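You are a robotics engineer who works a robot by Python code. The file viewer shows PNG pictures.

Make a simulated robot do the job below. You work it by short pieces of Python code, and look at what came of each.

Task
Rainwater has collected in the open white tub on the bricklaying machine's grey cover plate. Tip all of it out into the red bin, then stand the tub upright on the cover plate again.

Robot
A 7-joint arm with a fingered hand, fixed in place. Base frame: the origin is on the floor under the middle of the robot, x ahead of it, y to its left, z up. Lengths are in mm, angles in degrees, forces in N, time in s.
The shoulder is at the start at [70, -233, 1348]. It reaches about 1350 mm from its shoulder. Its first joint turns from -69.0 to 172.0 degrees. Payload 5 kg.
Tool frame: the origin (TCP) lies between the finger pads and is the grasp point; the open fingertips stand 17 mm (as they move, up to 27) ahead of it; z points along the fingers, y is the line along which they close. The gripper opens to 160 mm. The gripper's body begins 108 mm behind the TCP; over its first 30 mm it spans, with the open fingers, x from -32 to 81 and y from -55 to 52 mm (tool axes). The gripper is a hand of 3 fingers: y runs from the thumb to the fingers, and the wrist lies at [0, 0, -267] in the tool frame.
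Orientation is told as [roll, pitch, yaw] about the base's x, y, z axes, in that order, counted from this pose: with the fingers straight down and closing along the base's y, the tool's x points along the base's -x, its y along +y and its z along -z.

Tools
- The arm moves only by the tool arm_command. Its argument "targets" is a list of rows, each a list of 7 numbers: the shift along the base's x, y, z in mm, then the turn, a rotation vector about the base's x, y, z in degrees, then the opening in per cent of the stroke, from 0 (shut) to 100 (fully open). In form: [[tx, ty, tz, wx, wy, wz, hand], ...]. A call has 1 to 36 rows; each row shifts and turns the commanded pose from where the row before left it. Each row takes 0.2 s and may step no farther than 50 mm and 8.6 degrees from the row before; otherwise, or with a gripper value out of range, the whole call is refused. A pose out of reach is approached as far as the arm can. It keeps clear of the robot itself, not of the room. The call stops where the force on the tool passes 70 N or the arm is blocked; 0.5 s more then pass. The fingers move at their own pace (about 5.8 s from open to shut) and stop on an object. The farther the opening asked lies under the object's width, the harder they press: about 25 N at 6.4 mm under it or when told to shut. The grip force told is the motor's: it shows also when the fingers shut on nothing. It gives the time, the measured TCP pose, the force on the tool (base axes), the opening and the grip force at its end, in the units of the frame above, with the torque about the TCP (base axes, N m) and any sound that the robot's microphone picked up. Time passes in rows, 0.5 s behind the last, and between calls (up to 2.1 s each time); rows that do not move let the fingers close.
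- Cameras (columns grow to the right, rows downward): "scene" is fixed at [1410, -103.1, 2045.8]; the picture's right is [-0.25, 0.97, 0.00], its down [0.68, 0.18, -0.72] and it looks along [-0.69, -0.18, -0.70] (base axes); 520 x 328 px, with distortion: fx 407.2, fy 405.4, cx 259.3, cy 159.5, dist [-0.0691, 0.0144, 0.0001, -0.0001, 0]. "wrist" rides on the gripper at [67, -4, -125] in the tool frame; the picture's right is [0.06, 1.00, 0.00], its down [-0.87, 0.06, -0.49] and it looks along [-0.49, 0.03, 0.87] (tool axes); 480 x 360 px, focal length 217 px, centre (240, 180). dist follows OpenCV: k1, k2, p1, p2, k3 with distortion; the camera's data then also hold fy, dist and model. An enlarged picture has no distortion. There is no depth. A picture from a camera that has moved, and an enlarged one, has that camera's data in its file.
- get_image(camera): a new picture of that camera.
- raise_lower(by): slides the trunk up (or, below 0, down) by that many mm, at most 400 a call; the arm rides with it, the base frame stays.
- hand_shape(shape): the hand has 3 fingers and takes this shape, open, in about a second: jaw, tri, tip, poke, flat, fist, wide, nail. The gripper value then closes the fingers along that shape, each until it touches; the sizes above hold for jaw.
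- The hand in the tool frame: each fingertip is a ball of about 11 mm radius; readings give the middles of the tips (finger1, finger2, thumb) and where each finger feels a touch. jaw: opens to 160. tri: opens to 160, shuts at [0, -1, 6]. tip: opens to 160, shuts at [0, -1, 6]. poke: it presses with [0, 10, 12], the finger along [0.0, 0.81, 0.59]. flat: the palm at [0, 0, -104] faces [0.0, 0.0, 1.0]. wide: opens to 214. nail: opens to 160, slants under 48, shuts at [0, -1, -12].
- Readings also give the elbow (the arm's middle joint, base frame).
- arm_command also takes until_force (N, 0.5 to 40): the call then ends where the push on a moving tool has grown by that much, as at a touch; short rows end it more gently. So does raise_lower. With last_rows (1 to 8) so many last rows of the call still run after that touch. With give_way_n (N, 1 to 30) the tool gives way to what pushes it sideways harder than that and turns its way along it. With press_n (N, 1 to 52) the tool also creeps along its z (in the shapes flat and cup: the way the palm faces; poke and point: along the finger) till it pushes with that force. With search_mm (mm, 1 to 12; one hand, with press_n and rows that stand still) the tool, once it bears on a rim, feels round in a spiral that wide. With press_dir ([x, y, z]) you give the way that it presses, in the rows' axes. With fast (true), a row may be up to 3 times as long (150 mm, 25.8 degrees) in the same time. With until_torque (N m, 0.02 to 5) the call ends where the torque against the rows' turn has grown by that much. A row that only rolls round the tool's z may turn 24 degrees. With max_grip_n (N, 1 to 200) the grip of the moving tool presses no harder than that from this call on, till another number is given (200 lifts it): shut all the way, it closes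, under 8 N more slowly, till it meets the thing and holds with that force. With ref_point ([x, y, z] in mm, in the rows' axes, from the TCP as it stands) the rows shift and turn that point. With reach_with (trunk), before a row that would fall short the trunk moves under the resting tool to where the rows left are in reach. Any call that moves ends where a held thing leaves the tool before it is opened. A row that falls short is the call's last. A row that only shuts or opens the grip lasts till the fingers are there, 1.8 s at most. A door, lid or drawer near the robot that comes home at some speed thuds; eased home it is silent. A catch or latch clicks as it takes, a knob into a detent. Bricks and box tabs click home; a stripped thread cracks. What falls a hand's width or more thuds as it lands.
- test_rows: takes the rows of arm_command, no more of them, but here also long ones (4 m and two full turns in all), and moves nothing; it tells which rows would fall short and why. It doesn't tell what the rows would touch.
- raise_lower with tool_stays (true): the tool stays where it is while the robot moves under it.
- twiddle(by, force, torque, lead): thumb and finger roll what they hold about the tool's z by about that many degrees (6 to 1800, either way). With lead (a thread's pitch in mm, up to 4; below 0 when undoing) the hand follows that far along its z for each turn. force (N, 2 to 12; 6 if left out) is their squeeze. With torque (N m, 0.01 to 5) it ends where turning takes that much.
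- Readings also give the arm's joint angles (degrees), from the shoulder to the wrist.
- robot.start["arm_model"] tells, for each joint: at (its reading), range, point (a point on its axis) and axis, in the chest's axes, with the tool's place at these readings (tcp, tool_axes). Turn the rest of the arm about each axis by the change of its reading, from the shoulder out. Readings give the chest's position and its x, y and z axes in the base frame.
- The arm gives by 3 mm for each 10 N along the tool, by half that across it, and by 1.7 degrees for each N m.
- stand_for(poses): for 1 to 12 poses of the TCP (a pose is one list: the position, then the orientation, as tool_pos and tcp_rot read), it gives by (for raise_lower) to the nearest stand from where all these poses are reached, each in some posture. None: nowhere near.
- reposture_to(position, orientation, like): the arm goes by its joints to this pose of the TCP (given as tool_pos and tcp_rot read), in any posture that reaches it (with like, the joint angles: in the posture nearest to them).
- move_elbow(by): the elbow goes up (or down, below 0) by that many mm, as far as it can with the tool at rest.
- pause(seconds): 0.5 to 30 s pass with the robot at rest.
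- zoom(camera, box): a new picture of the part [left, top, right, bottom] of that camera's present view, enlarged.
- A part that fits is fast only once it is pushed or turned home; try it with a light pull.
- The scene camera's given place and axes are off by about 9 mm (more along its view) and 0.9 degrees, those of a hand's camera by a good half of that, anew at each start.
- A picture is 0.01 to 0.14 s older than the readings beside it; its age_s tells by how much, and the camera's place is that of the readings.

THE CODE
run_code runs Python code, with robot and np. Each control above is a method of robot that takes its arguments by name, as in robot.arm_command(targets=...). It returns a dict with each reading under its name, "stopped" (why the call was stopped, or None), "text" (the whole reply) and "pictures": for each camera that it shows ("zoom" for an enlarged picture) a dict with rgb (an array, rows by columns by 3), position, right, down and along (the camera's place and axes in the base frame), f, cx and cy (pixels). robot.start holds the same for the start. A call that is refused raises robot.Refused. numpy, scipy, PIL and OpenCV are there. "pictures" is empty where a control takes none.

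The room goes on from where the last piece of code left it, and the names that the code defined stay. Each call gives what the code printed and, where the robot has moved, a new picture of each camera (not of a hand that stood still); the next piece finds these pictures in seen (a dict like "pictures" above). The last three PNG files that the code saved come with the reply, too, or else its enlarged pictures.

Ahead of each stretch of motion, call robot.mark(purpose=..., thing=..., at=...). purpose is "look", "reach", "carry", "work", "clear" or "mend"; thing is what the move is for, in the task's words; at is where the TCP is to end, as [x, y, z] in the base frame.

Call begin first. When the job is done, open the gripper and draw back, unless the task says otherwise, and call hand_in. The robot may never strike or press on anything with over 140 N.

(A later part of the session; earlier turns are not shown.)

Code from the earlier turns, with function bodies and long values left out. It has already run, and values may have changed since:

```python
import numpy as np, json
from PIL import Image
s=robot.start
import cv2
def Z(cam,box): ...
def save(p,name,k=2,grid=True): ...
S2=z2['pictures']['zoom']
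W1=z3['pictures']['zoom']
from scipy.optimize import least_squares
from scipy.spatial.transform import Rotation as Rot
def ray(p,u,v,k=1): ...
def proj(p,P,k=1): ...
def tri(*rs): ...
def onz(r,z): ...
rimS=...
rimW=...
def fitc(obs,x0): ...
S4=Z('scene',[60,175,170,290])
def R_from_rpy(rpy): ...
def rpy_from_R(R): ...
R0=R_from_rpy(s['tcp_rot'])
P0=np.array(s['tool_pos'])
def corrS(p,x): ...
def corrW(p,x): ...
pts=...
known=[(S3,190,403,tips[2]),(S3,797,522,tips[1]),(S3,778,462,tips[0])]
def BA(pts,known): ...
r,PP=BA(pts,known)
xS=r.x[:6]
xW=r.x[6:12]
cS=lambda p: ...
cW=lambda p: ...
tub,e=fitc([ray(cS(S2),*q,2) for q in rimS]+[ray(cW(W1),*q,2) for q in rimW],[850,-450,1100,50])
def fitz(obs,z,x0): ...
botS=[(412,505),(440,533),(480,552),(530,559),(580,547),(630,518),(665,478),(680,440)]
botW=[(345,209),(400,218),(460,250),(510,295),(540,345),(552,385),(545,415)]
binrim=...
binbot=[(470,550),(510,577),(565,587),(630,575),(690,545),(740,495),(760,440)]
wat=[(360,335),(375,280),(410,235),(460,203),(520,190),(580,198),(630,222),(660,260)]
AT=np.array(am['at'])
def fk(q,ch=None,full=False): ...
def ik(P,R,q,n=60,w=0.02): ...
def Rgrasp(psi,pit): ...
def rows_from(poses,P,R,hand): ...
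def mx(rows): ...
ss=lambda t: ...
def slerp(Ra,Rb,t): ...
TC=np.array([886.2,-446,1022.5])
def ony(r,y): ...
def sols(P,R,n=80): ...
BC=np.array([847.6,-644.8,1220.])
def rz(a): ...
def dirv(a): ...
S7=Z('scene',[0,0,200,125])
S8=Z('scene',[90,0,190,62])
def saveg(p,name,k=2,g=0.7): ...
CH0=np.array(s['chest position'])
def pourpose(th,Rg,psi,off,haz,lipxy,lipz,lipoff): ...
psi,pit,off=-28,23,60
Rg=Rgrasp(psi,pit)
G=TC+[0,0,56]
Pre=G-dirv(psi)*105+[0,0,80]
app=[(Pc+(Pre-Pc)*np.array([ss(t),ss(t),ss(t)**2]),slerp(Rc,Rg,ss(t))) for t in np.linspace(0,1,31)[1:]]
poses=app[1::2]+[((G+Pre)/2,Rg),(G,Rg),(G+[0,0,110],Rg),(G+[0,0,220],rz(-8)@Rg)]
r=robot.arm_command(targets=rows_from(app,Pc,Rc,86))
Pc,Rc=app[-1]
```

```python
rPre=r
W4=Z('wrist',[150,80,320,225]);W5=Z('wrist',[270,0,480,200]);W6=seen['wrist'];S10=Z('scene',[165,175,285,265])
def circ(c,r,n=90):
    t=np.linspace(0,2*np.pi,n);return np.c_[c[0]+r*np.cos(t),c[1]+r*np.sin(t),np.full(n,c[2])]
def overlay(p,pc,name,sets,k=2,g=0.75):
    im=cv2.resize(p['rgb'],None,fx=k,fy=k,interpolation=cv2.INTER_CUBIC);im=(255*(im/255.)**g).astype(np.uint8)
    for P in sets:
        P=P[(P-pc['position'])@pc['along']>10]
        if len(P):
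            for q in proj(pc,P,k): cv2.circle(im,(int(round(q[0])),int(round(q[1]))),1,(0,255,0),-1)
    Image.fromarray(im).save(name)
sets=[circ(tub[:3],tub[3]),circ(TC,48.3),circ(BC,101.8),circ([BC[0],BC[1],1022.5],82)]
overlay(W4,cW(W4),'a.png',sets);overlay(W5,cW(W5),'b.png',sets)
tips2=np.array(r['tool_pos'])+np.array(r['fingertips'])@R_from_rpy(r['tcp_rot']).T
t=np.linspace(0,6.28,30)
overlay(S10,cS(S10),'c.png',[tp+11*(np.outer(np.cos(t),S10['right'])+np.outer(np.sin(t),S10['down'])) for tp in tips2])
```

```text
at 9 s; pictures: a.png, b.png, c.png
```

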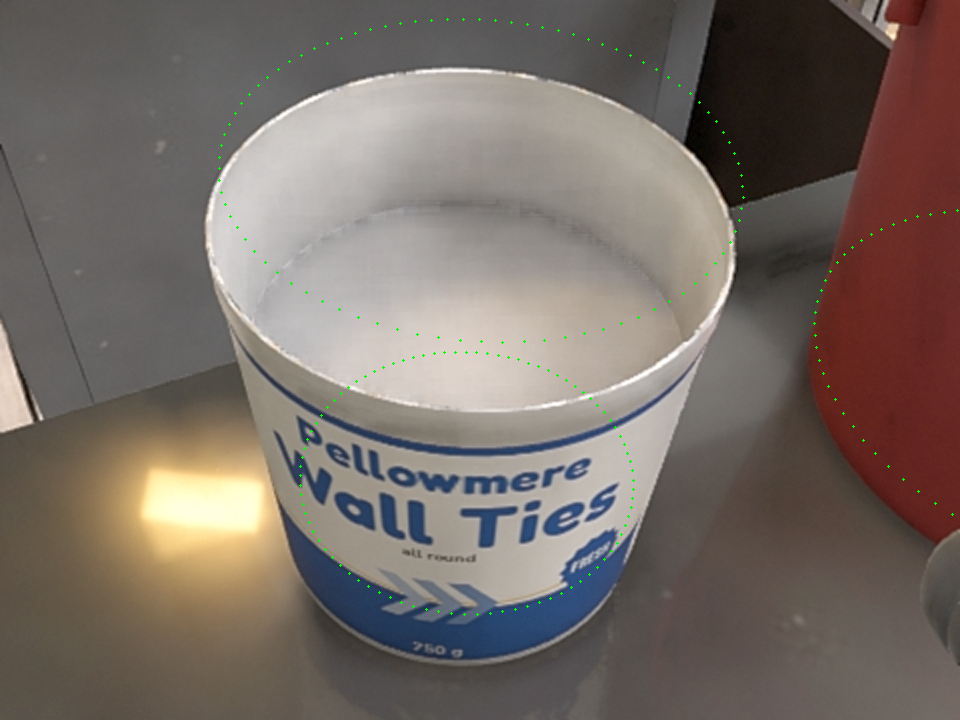

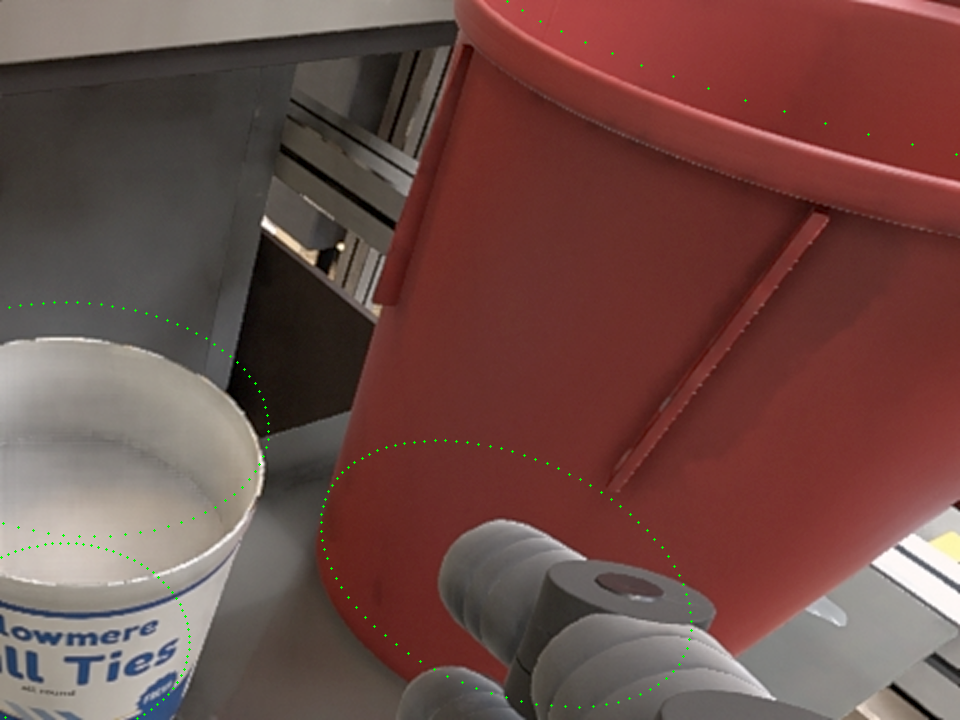

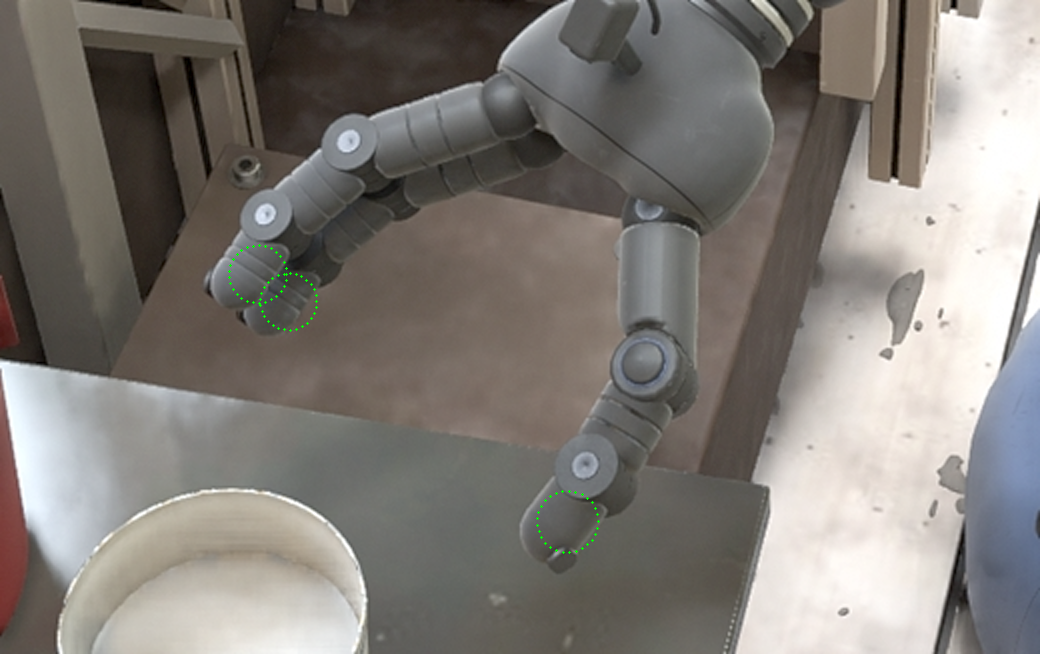

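```python
rim4=[(206,235),(222,175),(270,122),(340,87),(410,71),(470,68),(540,77),(610,101),(680,143),(722,195),(736,255),(722,315),(680,358),(620,388),(550,406),(480,412),(400,405),(330,382),(270,349),(225,298)]
bot4=[(305,590),(340,628),(390,655),(450,666),(510,659),(560,639),(600,607)]
binrim5=[(456,5),(470,28),(520,62),(600,100),(700,140),(800,172),(900,200)]
binbot5=[(317,555),(325,595),(350,635),(400,678)]
known2=known+[(S10,241,280,tips2[0]),(S10,272,307,tips2[1]),(S10,552,530,tips2[2])]
names=list(pts)
def cd(pc,uv,c,rad):
    Q=proj(pc,(lambda P:P[(P-pc['position'])@pc['along']>10])(circ(c,rad,361)),2)
    out=[]
    for u in np.array(uv,float):
        i=np.argmin(np.linalg.norm((Q[1:]+Q[:-1])/2-u,axis=1));tt=Q[i+1]-Q[i];tt/=np.linalg.norm(tt)
        e=u-Q[i];out.append(tt[0]*e[1]-tt[1]*e[0])
    return np.array(out)
def f(x):
    r=list(x[:3]/7)+list(x[3:6]/0.7)+list(x[6:9]/3)+list(x[9:12]/0.35)
    a=lambda p:corrS(p,x[:6]);b=lambda p:corrW(p,x[6:12])
    tx,ty,zp,zt,rt,rb,bx,by,bz,brt,brb=x[12:23]
    for i,n in enumerate(names):
        P=x[23+3*i:26+3*i]
        for c,p,u,v in pts[n]: r+=list((proj(a(p) if c=='S' else b(p),P,2)[0]-[u,v])/3)
        if n[0]=='f': r.append(P[2]/6)
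        if n[0]=='m': r.append((P[2]-zp)/0.5)
    for p,u,v,P in known2: r+=list((proj(a(p),P,2)[0]-[u,v])/5)
    for pc,uv,c,rad,sg in ((a(S2),rimS,(tx,ty,zt),rt,3),(b(W1),rimW,(tx,ty,zt),rt,4),(b(W4),rim4,(tx,ty,zt),rt,3),(a(S2),botS,(tx,ty,zp),rb,3),(b(W1),botW,(tx,ty,zp),rb,4),(b(W4),bot4,(tx,ty,zp),rb,3),
        (a(S4),binrim,(bx,by,bz),brt,4),(a(S4),binbot,(bx,by,zp),brb,4),(b(W5),binrim5,(bx,by,bz),brt,10),(b(W5),binbot5,(bx,by,zp),brb,4)):
        r+=list(cd(pc,uv,c,rad)/sg)
    return r
X0=np.r_[xS,xW,886,-446,1010,1118,55,49,848,-645,1210,102,82,np.concatenate([PP[n] for n in names])]
o=least_squares(f,X0,x_scale='jac');print(o.cost,o.x[:12],o.x[12:23]);print(np.sqrt(np.diag(np.linalg.inv(o.jac.T@o.jac)))[12:23])
xS=o.x[:6];xW=o.x[6:12];tx,ty,zp,zt,rt,rb,bx,by,bz,brt,brb=o.x[12:23]
sets=[circ((tx,ty,zt),rt),circ((tx,ty,zp),rb),circ((bx,by,bz),brt),circ((bx,by,zp),brb)]
overlay(W4,cW(W4),'a.png',sets);overlay(W5,cW(W5),'b.png',sets);overlay(S4,cS(S4),'c.png',sets)
wat4=[(258,300),(300,248),(360,217),(450,202),(540,213),(610,245),(665,300)]
print(fitc([ray(cS(S2),*q,2) for q in wat]+[ray(cW(W4),*q,2) for q in wat4],[880,-450,1080,50]))
```

```text
21.259264127731527 [-9.89 -7.97 -5.22  0.06  0.99 -0.76  4.09 -1.81  3.4   0.09  0.24 -0.13] [ 878.72 -441.76 1020.56 1125.59   54.94   48.79  840.43 -640.06 1215.83  101.15   82.35]
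[0.88 0.95 1.55 1.27 0.21 0.45 1.56 1.53 1.62 0.56 1.24]
(array([ 879.17, -441.99, 1089.68,   51.41]), np.float64(0.42482047169021303))
at 9 s; pictures: a.png, b.png, c.png
```

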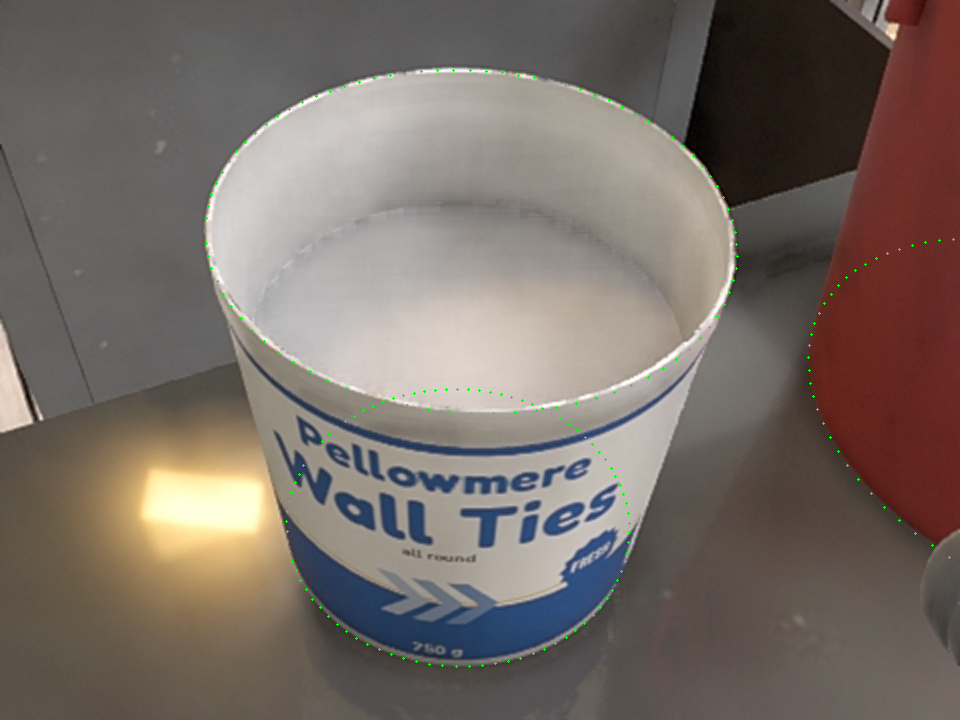

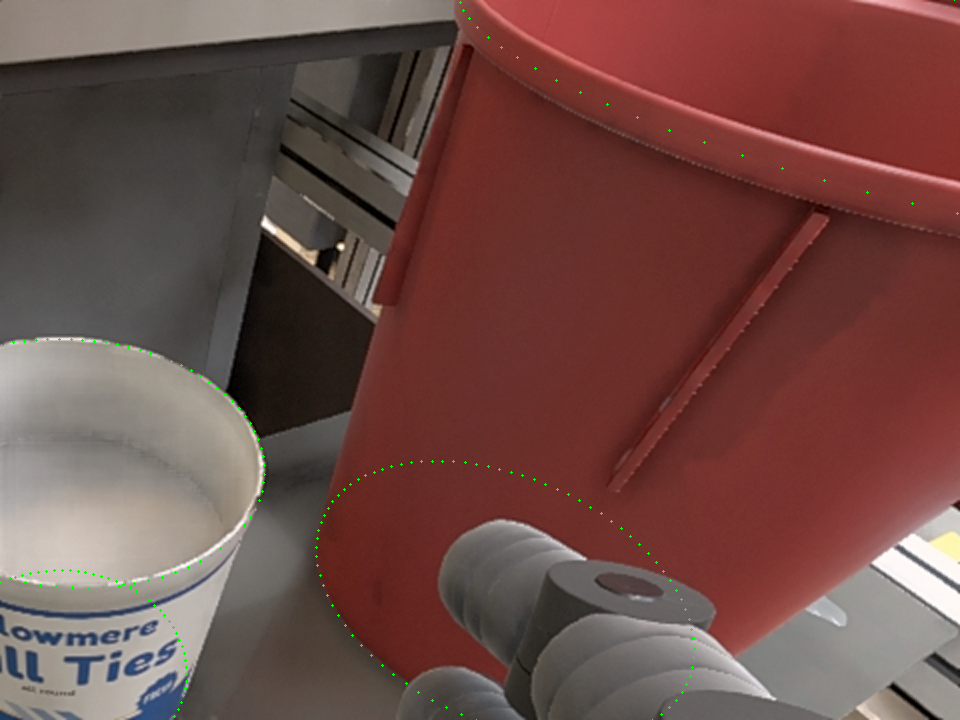

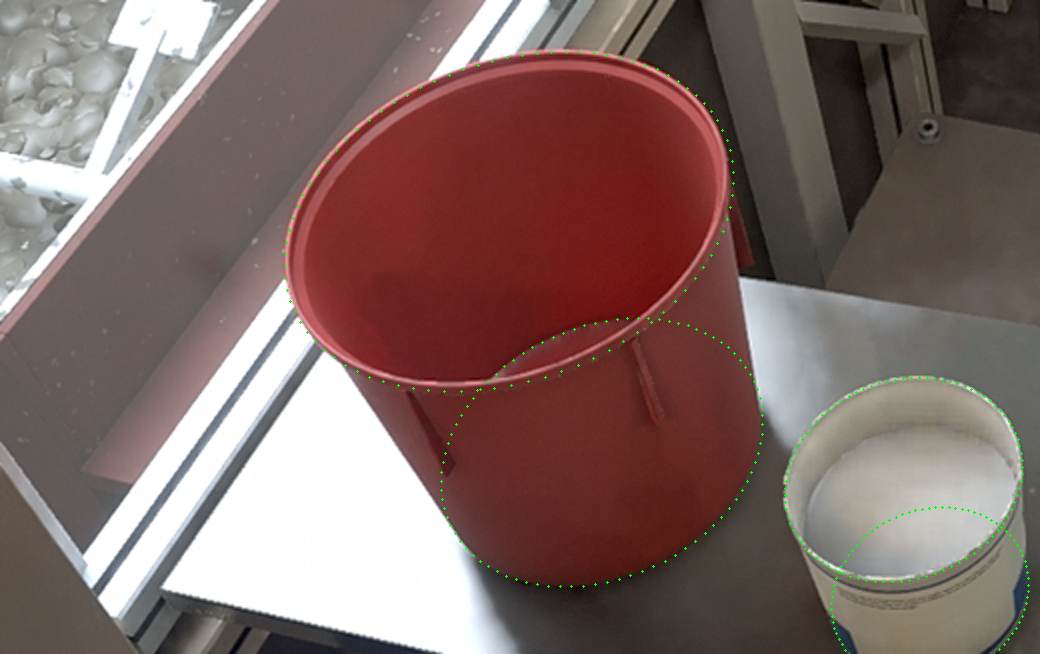

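```python
TC=np.array([tx,ty,zp]);BC=np.array([bx,by,bz+3]);G=TC+[0,0,54]+dirv(psi)*1
Pc=np.array(rPre['tool_pos'])
ins=[(Pc+(G-Pc)*np.array([ss(t),ss(t),ss(min(1,t*1.15))]),Rg) for t in np.linspace(0,1,10)[1:]]
rows=rows_from(ins,Pc,Rc,86);print(mx(rows),robot.test_rows(targets=rows)['text'])
robot.mark(purpose='reach',thing='white tub',at=[float(a) for a in G])
r=robot.arm_command(targets=rows);print(r['text'],G)
```

```text
(9, np.float64(23.041314796894998), np.float64(4.533026904252295e-15)) every row is in reach
fingertips at the last pose, as now bent (base frame): [[852.0, -518.0, 1084.0], [842.0, -512.0, 1057.0], [921.0, -373.0, 1071.0]]
t: 11.8
tool_pos: [878.8, -442.6, 1073.1]
tcp_rot: [0.2, 66.8, 152.1]
contact_force: [0.8, 0.1, -0.4]
wrist_torque: [-0.01, -0.02, 0.01]
gripper_width: 136.0
grasp_force: 0.0
shape: jaw
fingertips: [[15.1, 79.2, 6.2], [-14.2, 79.0, 6.4], [0.3, -80.8, 5.2]]
joint angles: [128.1, 46.6, -133.2, 118.9, -72.0, -51.3, -84.1]
elbow: [404.9, -624.1, 1427.5]
joints allow a turn about the tool's z of: [260.0, -90.0]
trunk travel left (down, up): [-588.0, 352.0]
chest position: [5.0, -6.8, 1198.3]
chest axes: [[1.0, 0.0, -0.0041], [0.0, 1.0, 0.0046], [0.0041, -0.0046, 1.0]] [ 879.6  -442.23 1074.56]
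at 12 s; pictures: scene, wrist
```

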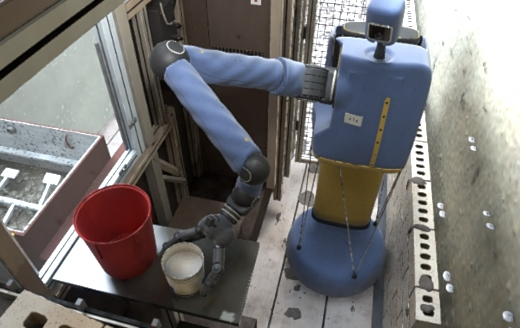

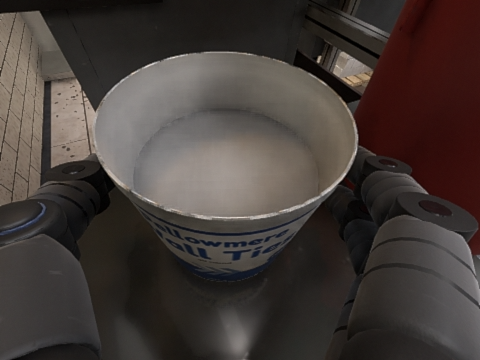

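```python
rG=r;W7=seen['wrist'];S11=Z('scene',[140,205,250,305])
overlay(W7,cW(W7),'a.png',sets);overlay(S11,cS(S11),'b.png',sets[:2])
rim7=[(93,133),(100,103),(125,77),(165,59),(225,51),(285,62),(325,84),(350,112),(358,140),(348,172),(320,198),(280,213),(225,220),(170,212),(125,190),(102,163)]
print(fitc([ray(cW(W7),*q) for q in rim7]+[ray(cW(W4),*q,2) for q in rim4],[880,-440,1125,55]))
```

```text
(array([ 878.31, -440.88, 1126.24,   54.84]), np.float64(0.6299209643912427))
at 12 s; pictures: a.png, b.png
```

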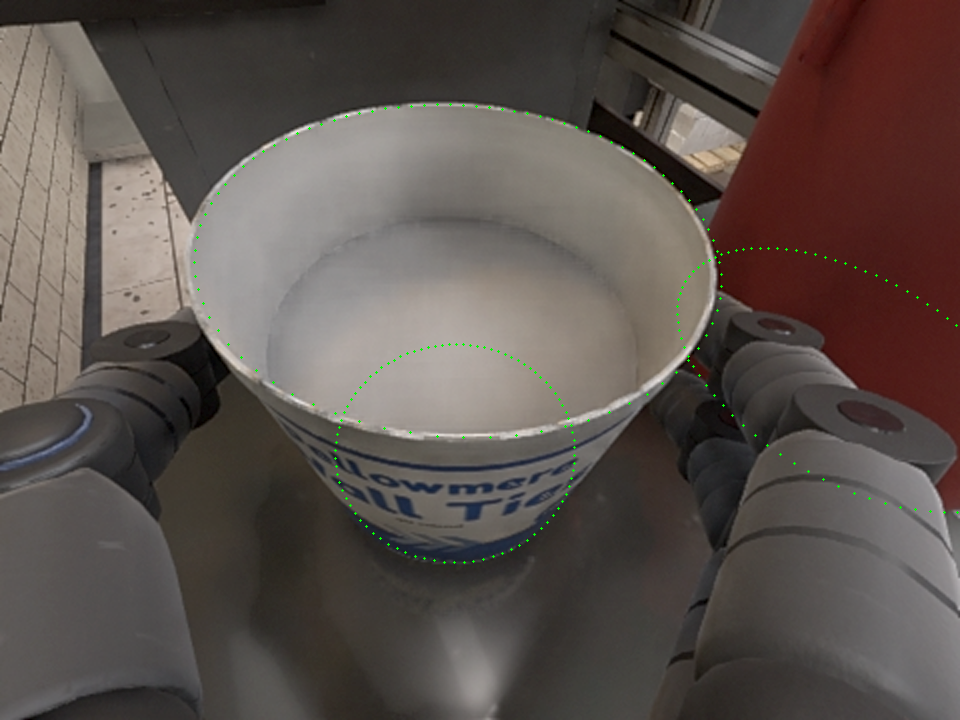

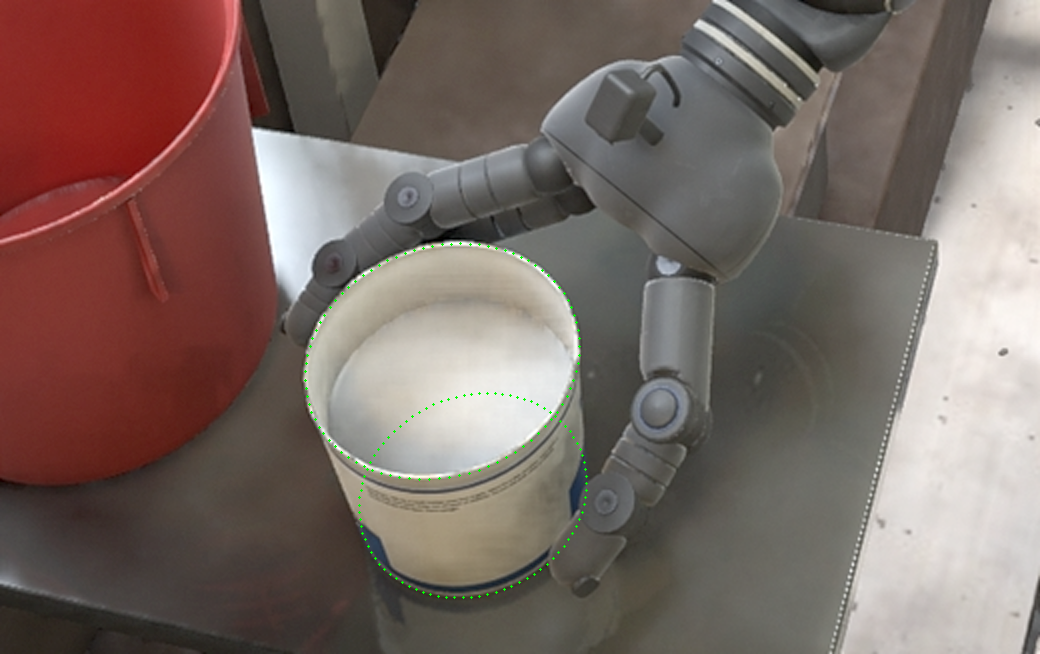

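```python
r=robot.arm_command(targets=[[0,0,0,0,0,0,0]]*3,max_grip_n=20);print(r['text'])
```

```text
t: 14.6
tool_pos: [878.8, -443.0, 1072.9]
tcp_rot: [0.2, 66.9, 152.1]
contact_force: [-1.1, -2.4, 0.5]
mean force: [-0.17, -0.56, 0.07]
wrist_torque: [-0.02, 0.03, 0.01]
gripper_width: 93.7
grasp_force: 20.1
shape: jaw
fingertips: [[15.6, 56.9, 5.5], [-15.0, 57.2, 5.7], [0.2, -61.1, 4.9]]
touch: [[15.5, 48.3, 5.3], [-15.4, 48.7, 5.4], [-0.4, -52.1, 2.5]]
joint angles: [128.2, 46.7, -133.3, 118.9, -71.8, -51.3, -84.3]
elbow: [401.4, -623.0, 1429.3]
joints allow a turn about the tool's z of: [260.0, -90.0]
trunk travel left (down, up): [-588.0, 352.0]
chest position: [4.9, -7.2, 1198.3]
chest axes: [[1.0, -0.0001, -0.004], [0.0001, 1.0, 0.0049], [0.004, -0.0049, 1.0]]
at 15 s; pictures: scene, wrist
```

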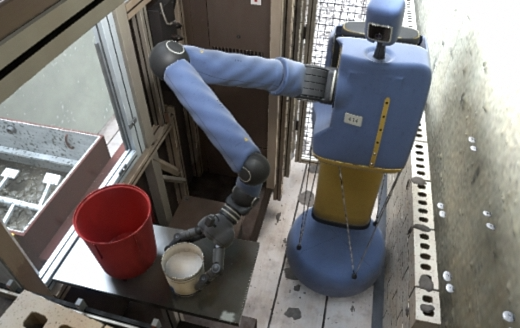

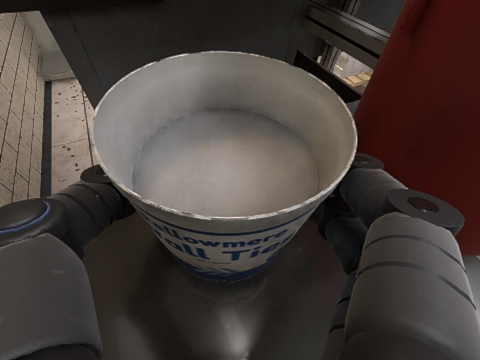

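```python
rH=r;Pg=np.array(r['tool_pos']);CH=np.array(r['chest position'])
TCg=np.array([878.4,-441.1,zp+0.3]);Ht=105.2
# points of tub and hand in tool frame, with radii
tubpts=np.vstack([circ(TCg+[0,0,h],rb+(rt-rb)*h/Ht,48) for h in np.linspace(0,Ht,12)])
tubT=(tubpts-Pg)@Rg
hp=[];hr=[]
for x,sg in ((15,1),(-15,1),(0,-1)):
    ch=np.array([[x,sg*60,8],[x,sg*63,-20],[x,sg*63,-55],[x,sg*35,-104]])
    for a,b in zip(ch[:-1],ch[1:]):
        for t in np.linspace(0,1,6): hp.append(a+(b-a)*t);hr.append(17)
for y in (-22,0,22):
    for z in (-130,-160): hp.append([0,y,z]);hr.append(37)
for z in (-200,-230,-267): hp.append([0,0,z]);hr.append(50)
hp.append([67,-4,-125]);hr.append(22)
ALL=np.vstack([tubT,hp]);RAD=np.r_[np.zeros(len(tubT)),hr]
def clear(P,R):
    W=P+ALL@R.T;rr=np.linalg.norm(W[:,:2]-BC[:2],axis=1);dz=W[:,2]-BC[2]
    d=np.where(dz>0,np.hypot(np.maximum(abs(rr-98)-4,0),dz),abs(rr-(98+dz*0.08))-5)-RAD
    return d.min(),W[:,0].max()
lipoff=TCg+[0,0,Ht]-Pg
def pp(th,lipz=None):
    haz=np.interp(th,[0,20,60,120],[-36,-44,-48,-48])
    lipxy=BC[:2]+np.array([np.interp(th,[20,60,120],[7,11,12]),np.interp(th,[20,60,120],[24,19,14])])
    if lipz is None: lipz=np.interp(th,LT,LZ)
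    return pourpose(th,Rg,psi,off,haz,lipxy,lipz,lipoff)
for th in range(20,126,10):
    for lz in range(1220,1400,2):
        P,R,d=pp(th,lz)
        if clear(P,R)[0]>18: break
    print(th,lz,P.round(),clear(P,R),np.degrees(np.arctan2(d[1],d[0])).round())
```

```text
20 1328 [ 875. -554. 1296.] (np.float64(18.432859149593362), np.float64(930.6311924244565)) -113.0
30 1322 [ 886. -555. 1303.] (np.float64(18.140561113773423), np.float64(946.7501116950449)) -121.0
40 1314 [ 897. -560. 1307.] (np.float64(18.639788053368875), np.float64(962.7265049116351)) -129.0
50 1300 [ 906. -569. 1306.] (np.float64(18.78438021320252), np.float64(975.8847769413342)) -137.0
60 1290 [ 912. -580. 1309.] (np.float64(19.77042718481143), np.float64(983.5165319184389)) -146.0
70 1278 [ 912. -591. 1310.] (np.float64(18.559892306080144), np.float64(982.9808825702639)) -153.0
80 1266 [ 909. -601. 1309.] (np.float64(18.363646965767884), np.float64(976.5526501098017)) -159.0
90 1254 [ 903. -609. 1307.] (np.float64(18.54018793633577), np.float64(966.4543259731433)) -164.0
100 1242 [ 894. -616. 1304.] (np.float64(18.713597630091257), np.float64(957.1168353221997)) -168.0
110 1230 [ 884. -621. 1298.] (np.float64(18.747845839141505), np.float64(949.4267810261214)) -171.0
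120 1226 [ 872. -624. 1299.] (np.float64(18.488758263026618), np.float64(940.4720353354103)) -173.0
at 15 s; pictures: none, as the robot has not moved
```

```python
LT=[20,30,40,50,60,70,80,90,100,110,120];LZ=[1333,1326,1316,1304,1292,1280,1268,1257,1246,1238,1232]
Top=Pg+[0,-16,226]
lift=[(Pg+(Top-Pg)*np.array([0,ss(t)**3,ss(t)]),rz(-8*ss(t))@Rg) for t in np.linspace(0,1,16)[1:]]
print(min(clear(*p)[0] for p in lift))
print(robot.test_rows(targets=rows_from(lift+[pp(th)[:2] for th in range(20,121,10)],Pg,Rg,0))['text'])
robot.mark(purpose='carry',thing='white tub',at=[float(a) for a in pp(25)[0]])
r=robot.arm_command(targets=rows_from(lift+[lift[-1]]*3,Pg,Rg,0));print(r['text'],Top)
Pc,Rc=lift[-1]
```

```text
18.631746160703813
every row is in reach
fingertips at the last pose, as now bent (base frame): [[888.0, -603.0, 1251.0], [907.0, -590.0, 1270.0], [853.0, -660.0, 1349.0]]
t: 18.4
tool_pos: [879.9, -458.8, 1298.4]
tcp_rot: [0.0, 66.8, 144.1]
contact_force: [0.0, -0.2, -9.9]
mean force: [0.3, 0.19, -9.51]
wrist_torque: [-0.02, 0.01, -0.03]
gripper_width: 93.5
grasp_force: 19.8
shape: jaw
fingertips: [[15.6, 56.9, 5.5], [-15.0, 57.2, 5.7], [0.2, -61.1, 4.9]]
touch: [[15.0, 49.0, 5.2], [-15.2, 48.8, 5.3], [-0.3, -52.8, 2.5]]
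joint angles: [146.9, 39.6, -134.5, 111.0, -79.4, -29.9, -84.6]
elbow: [336.6, -569.3, 1559.4]
joints allow a turn about the tool's z of: [250.0, -90.0]
trunk travel left (down, up): [-588.0, 352.0]
chest position: [5.2, -5.5, 1197.8]
chest axes: [[1.0, 0.0, -0.0047], [0.0, 1.0, 0.0047], [0.0047, -0.0047, 1.0]] [ 878.8 -459.  1298.9]
at 18 s; pictures: scene, wrist
```

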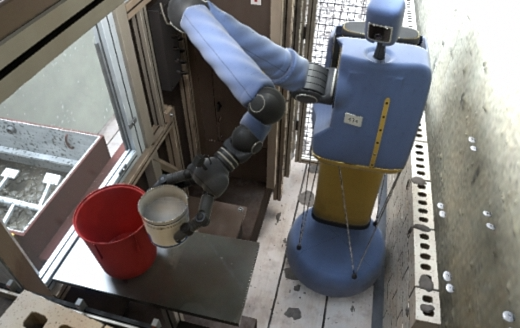

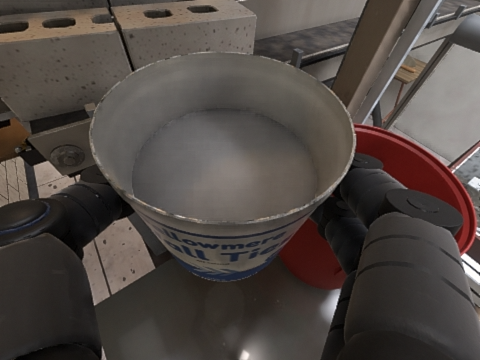

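```python
P1,R1,_=pp(24)
seg=[(Pc+(P1-Pc)*ss(t),slerp(Rc,R1,ss(t))) for t in np.linspace(0,1,13)[1:]]
print(min(clear(*p)[0] for p in seg))
r=robot.arm_command(targets=rows_from(seg,Pc,Rc,0));print(r['text'],P1,rpy_from_R(R1))
Pc,Rc=seg[-1]
def show(r):
    P=np.array(r['tool_pos']);R=R_from_rpy(r['tcp_rot'])
    lip=P+R@Rg.T@(dirv(psi-off)*55+lipoff)
    st=[P+tubT[-48:]@R.T,P+tubT[:48]@R.T,circ((bx,by,bz),brt),np.array([[lip[0],lip[1],z] for z in np.linspace(lip[2],BC[2],12)])]
    a=Z('scene',[50,150,220,290]);overlay(a,cS(a),'a.png',st)
    b=robot.get_image(camera='wrist')['pictures']['wrist'];overlay(b,cW(b),'b.png',st)
    print('lip',lip)
show(r)
```

```text
19.876461128309792
t: 21.2
tool_pos: [880.0, -554.2, 1302.5]
tcp_rot: [-32.4, 49.7, 95.9]
contact_force: [-0.8, 0.4, -9.5]
wrist_torque: [-0.02, 0.03, 0.02]
gripper_width: 93.5
grasp_force: 19.7
shape: jaw
fingertips: [[15.6, 56.9, 5.5], [-15.0, 57.2, 5.7], [0.2, -61.1, 4.9]]
touch: [[15.5, 49.3, 5.3], [-15.2, 48.1, 5.2], [0.4, -53.5, 2.5]]
joint angles: [146.2, 43.8, -133.2, 100.4, -82.7, -20.5, -67.7]
elbow: [323.6, -600.2, 1537.4]
joints allow a turn about the tool's z of: [240.0, -100.0]
trunk travel left (down, up): [-588.0, 352.0]
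chest position: [6.3, -7.0, 1197.4]
chest axes: [[1.0, 0.0, -0.0048], [0.0, 1.0, 0.0052], [0.0048, -0.0052, 1.0]] [ 879.12 -553.81 1303.23] [-32.92  49.59  95.23]
lip [ 849.16 -617.03 1329.79]
at 21 s; pictures: scene, wrist, a.png, b.png
```

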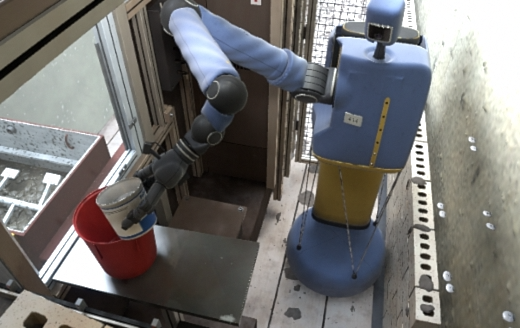

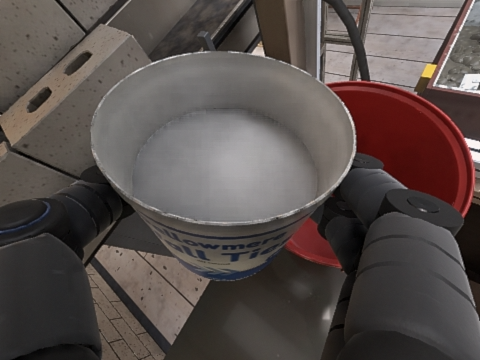

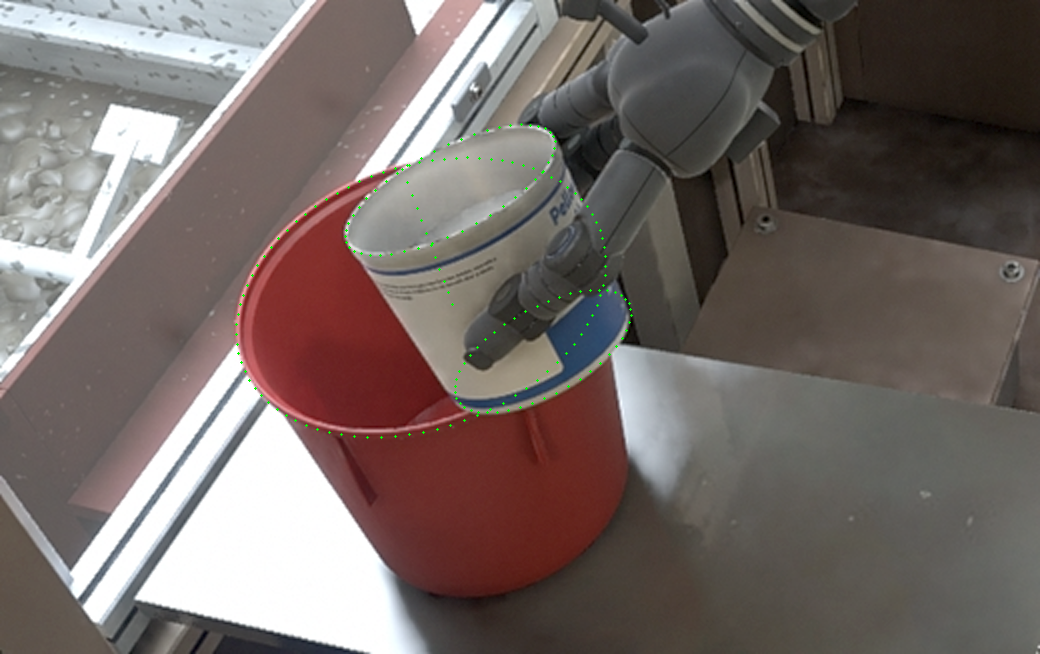

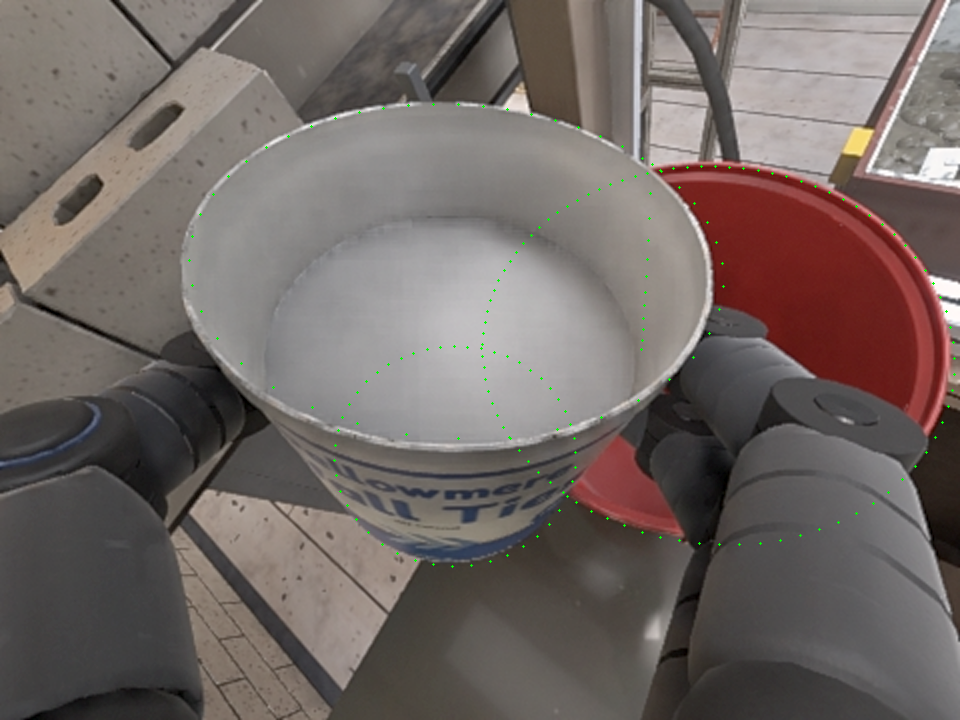

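```python
robot.mark(purpose='work',thing='white tub: tip the rainwater into the red bin',at=[float(a) for a in pp(120)[0]])
ths=np.r_[25.5,27.5,29.5,31,np.linspace(32,64,32)]
seg=[pp(th)[:2] for th in ths]
print(min(clear(*p)[0] for p in seg))
r=robot.arm_command(targets=rows_from(seg,Pc,Rc,0));print(r['text'],seg[-1][0],rpy_from_R(seg[-1][1]))
Pc,Rc=seg[-1];show(r)
```

```text
20.107676153649965
t: 29.0
tool_pos: [911.9, -584.5, 1311.2]
tcp_rot: [-53.1, 12.9, 51.9]
contact_force: [0.1, -0.2, -10.2]
wrist_torque: [-0.05, 0.05, 0.04]
gripper_width: 94.3
grasp_force: 20.1
shape: jaw
fingertips: [[15.5, 58.4, 6.5], [-14.6, 58.9, 5.3], [0.3, -60.4, 4.8]]
touch: [[14.6, 50.6, 5.9], [-14.6, 50.4, 4.8], [0.0, -52.4, 3.4]]
joint angles: [143.7, 41.8, -133.0, 90.9, -82.0, -17.4, -22.5]
elbow: [349.4, -587.7, 1533.7]
joints allow a turn about the tool's z of: [190.0, -150.0]
trunk travel left (down, up): [-588.0, 352.0]
chest position: [6.3, -6.3, 1196.5]
chest axes: [[1.0, 0.0, -0.005], [0.0, 1.0, 0.0052], [0.005, -0.0052, 1.0]] [ 912.32 -584.68 1311.61] [-53.07  13.18  51.72]
lip [ 851.27 -621.33 1286.46]
at 30 s; pictures: scene, wrist, a.png, b.png
```

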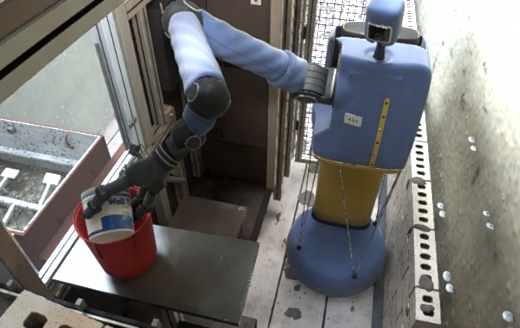

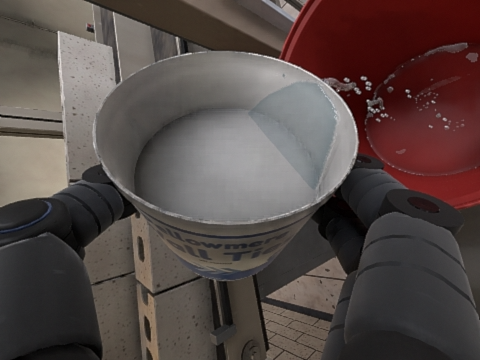

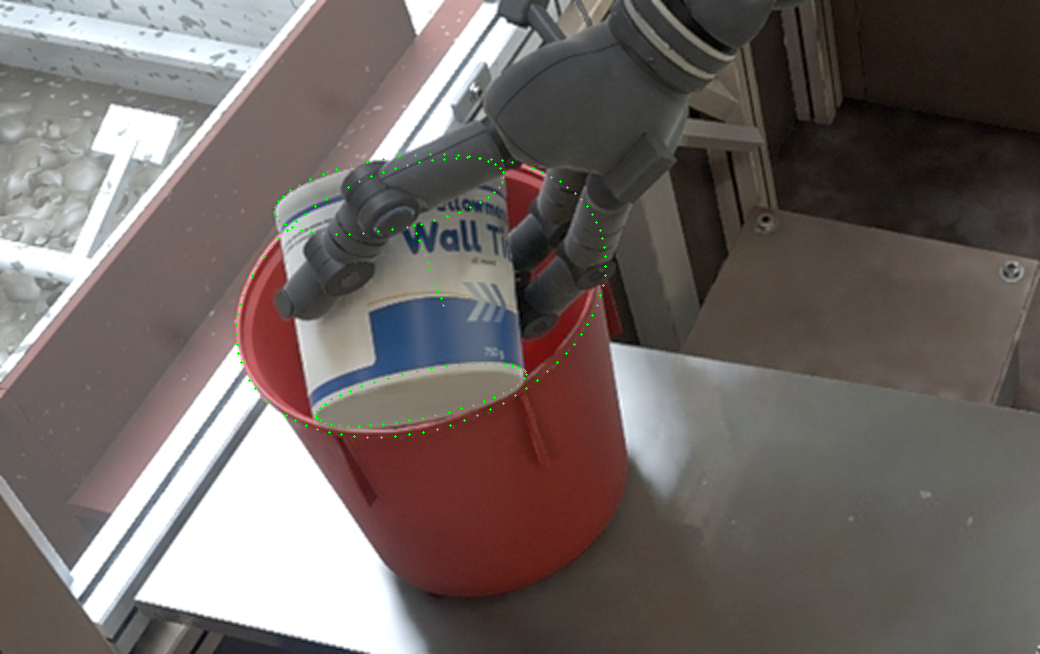

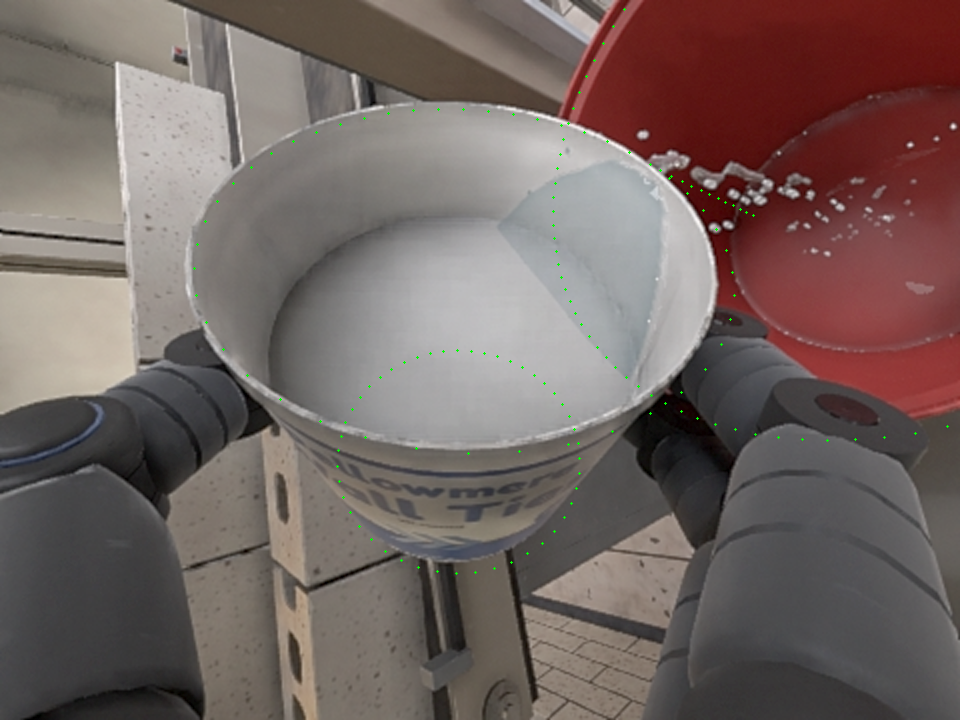

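```python
ths=np.r_[np.linspace(65,88,22),np.linspace(90,113,11),114.5,115,115]
seg=[pp(th)[:2] for th in ths]
rows=rows_from(seg,Pc,Rc,0)
print(min(clear(*p)[0] for p in seg));t=robot.test_rows(targets=rows);print(t['text'])
if 'would fall short' not in t:
    r=robot.arm_command(targets=rows);print(r['text'],seg[-1][0],rpy_from_R(seg[-1][1]))
    Pc,Rc=seg[-1];show(r)
```

```text
20.359399686522238
every row is in reach
fingertips at the last pose, as now bent (base frame): [[888.0, -602.0, 1250.0], [909.0, -589.0, 1267.0], [863.0, -658.0, 1352.0]]
t: 40.1
tool_pos: [877.6, -622.2, 1305.4]
tcp_rot: [-72.3, -34.4, 32.0]
contact_force: [-1.1, -0.5, -7.8]
wrist_torque: [-0.03, 0.04, -0.02]
gripper_width: 94.3
grasp_force: 20.2
shape: jaw
fingertips: [[15.5, 58.4, 6.5], [-14.6, 58.9, 5.3], [0.3, -60.4, 4.8]]
touch: [[15.5, 49.5, 5.4], [-14.8, 50.2, 5.7], [0.7, -51.8, 2.6]]
joint angles: [143.6, 48.2, -135.4, 104.8, -84.8, -44.6, 39.3]
elbow: [325.3, -633.9, 1499.2]
joints allow a turn about the tool's z of: [130.0, -210.0]
trunk travel left (down, up): [-588.0, 352.0]
chest position: [5.8, -6.4, 1196.4]
chest axes: [[1.0, 0.0, -0.0045], [0.0, 1.0, 0.0054], [0.0045, -0.0054, 1.0]] [ 877.91 -622.63 1305.58] [-72.2  -34.48  31.7 ]
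lip [ 852.02 -625.46 1234.84]
at 41 s; pictures: scene, wrist, a.png, b.png
```

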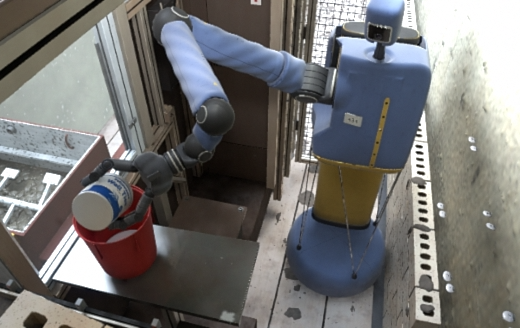

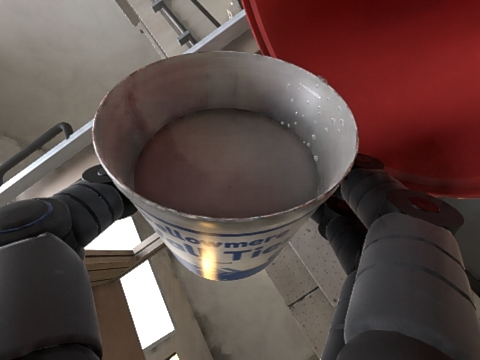

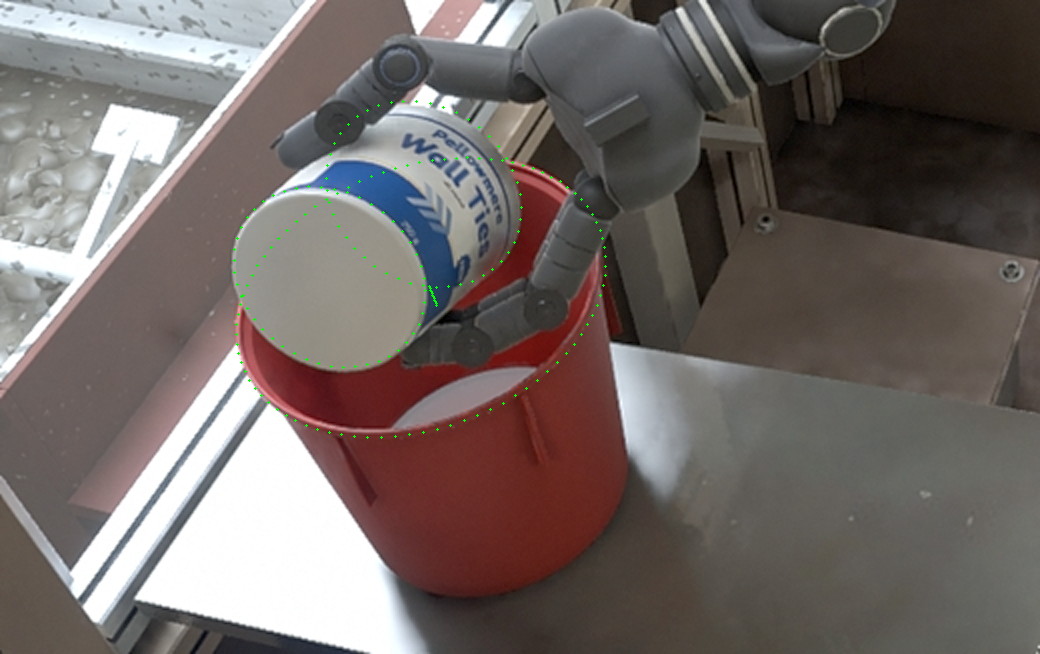

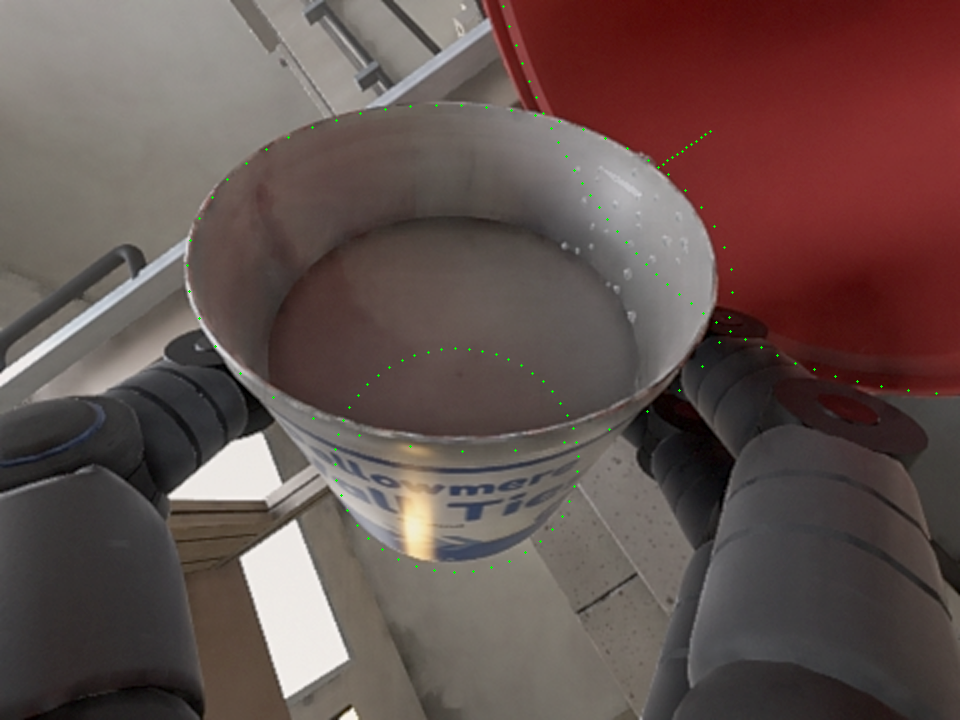

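```python
a=Z('wrist',[250,50,390,180]);saveg(a,'a.png')
r=robot.pause(seconds=2.5);print(r['text'])
b=Z('wrist',[250,50,390,180]);saveg(b,'b.png')
```

```text
t: 43.1
tool_pos: [877.8, -622.4, 1305.0]
tcp_rot: [-72.3, -34.4, 32.0]
contact_force: [0.3, 0.5, -7.5]
mean force: [0.1, -0.08, -7.68]
wrist_torque: [-0.02, 0.03, 0.03]
gripper_width: 94.3
grasp_force: 19.9
shape: jaw
fingertips: [[15.5, 58.4, 6.5], [-14.6, 58.9, 5.3], [0.3, -60.4, 4.8]]
touch: [[15.2, 50.1, 5.6], [-15.2, 49.5, 4.7], [-0.1, -52.1, 3.4]]
joint angles: [143.5, 48.3, -135.4, 104.8, -84.7, -44.6, 39.2]
elbow: [325.3, -633.9, 1499.2]
trunk travel left (down, up): [-588.0, 352.0]
chest position: [5.8, -6.6, 1196.4]
chest axes: [[1.0, 0.0, -0.0045], [0.0, 1.0, 0.0055], [0.0045, -0.0055, 1.0]]
at 43 s; pictures: scene, wrist, a.png, b.png
```

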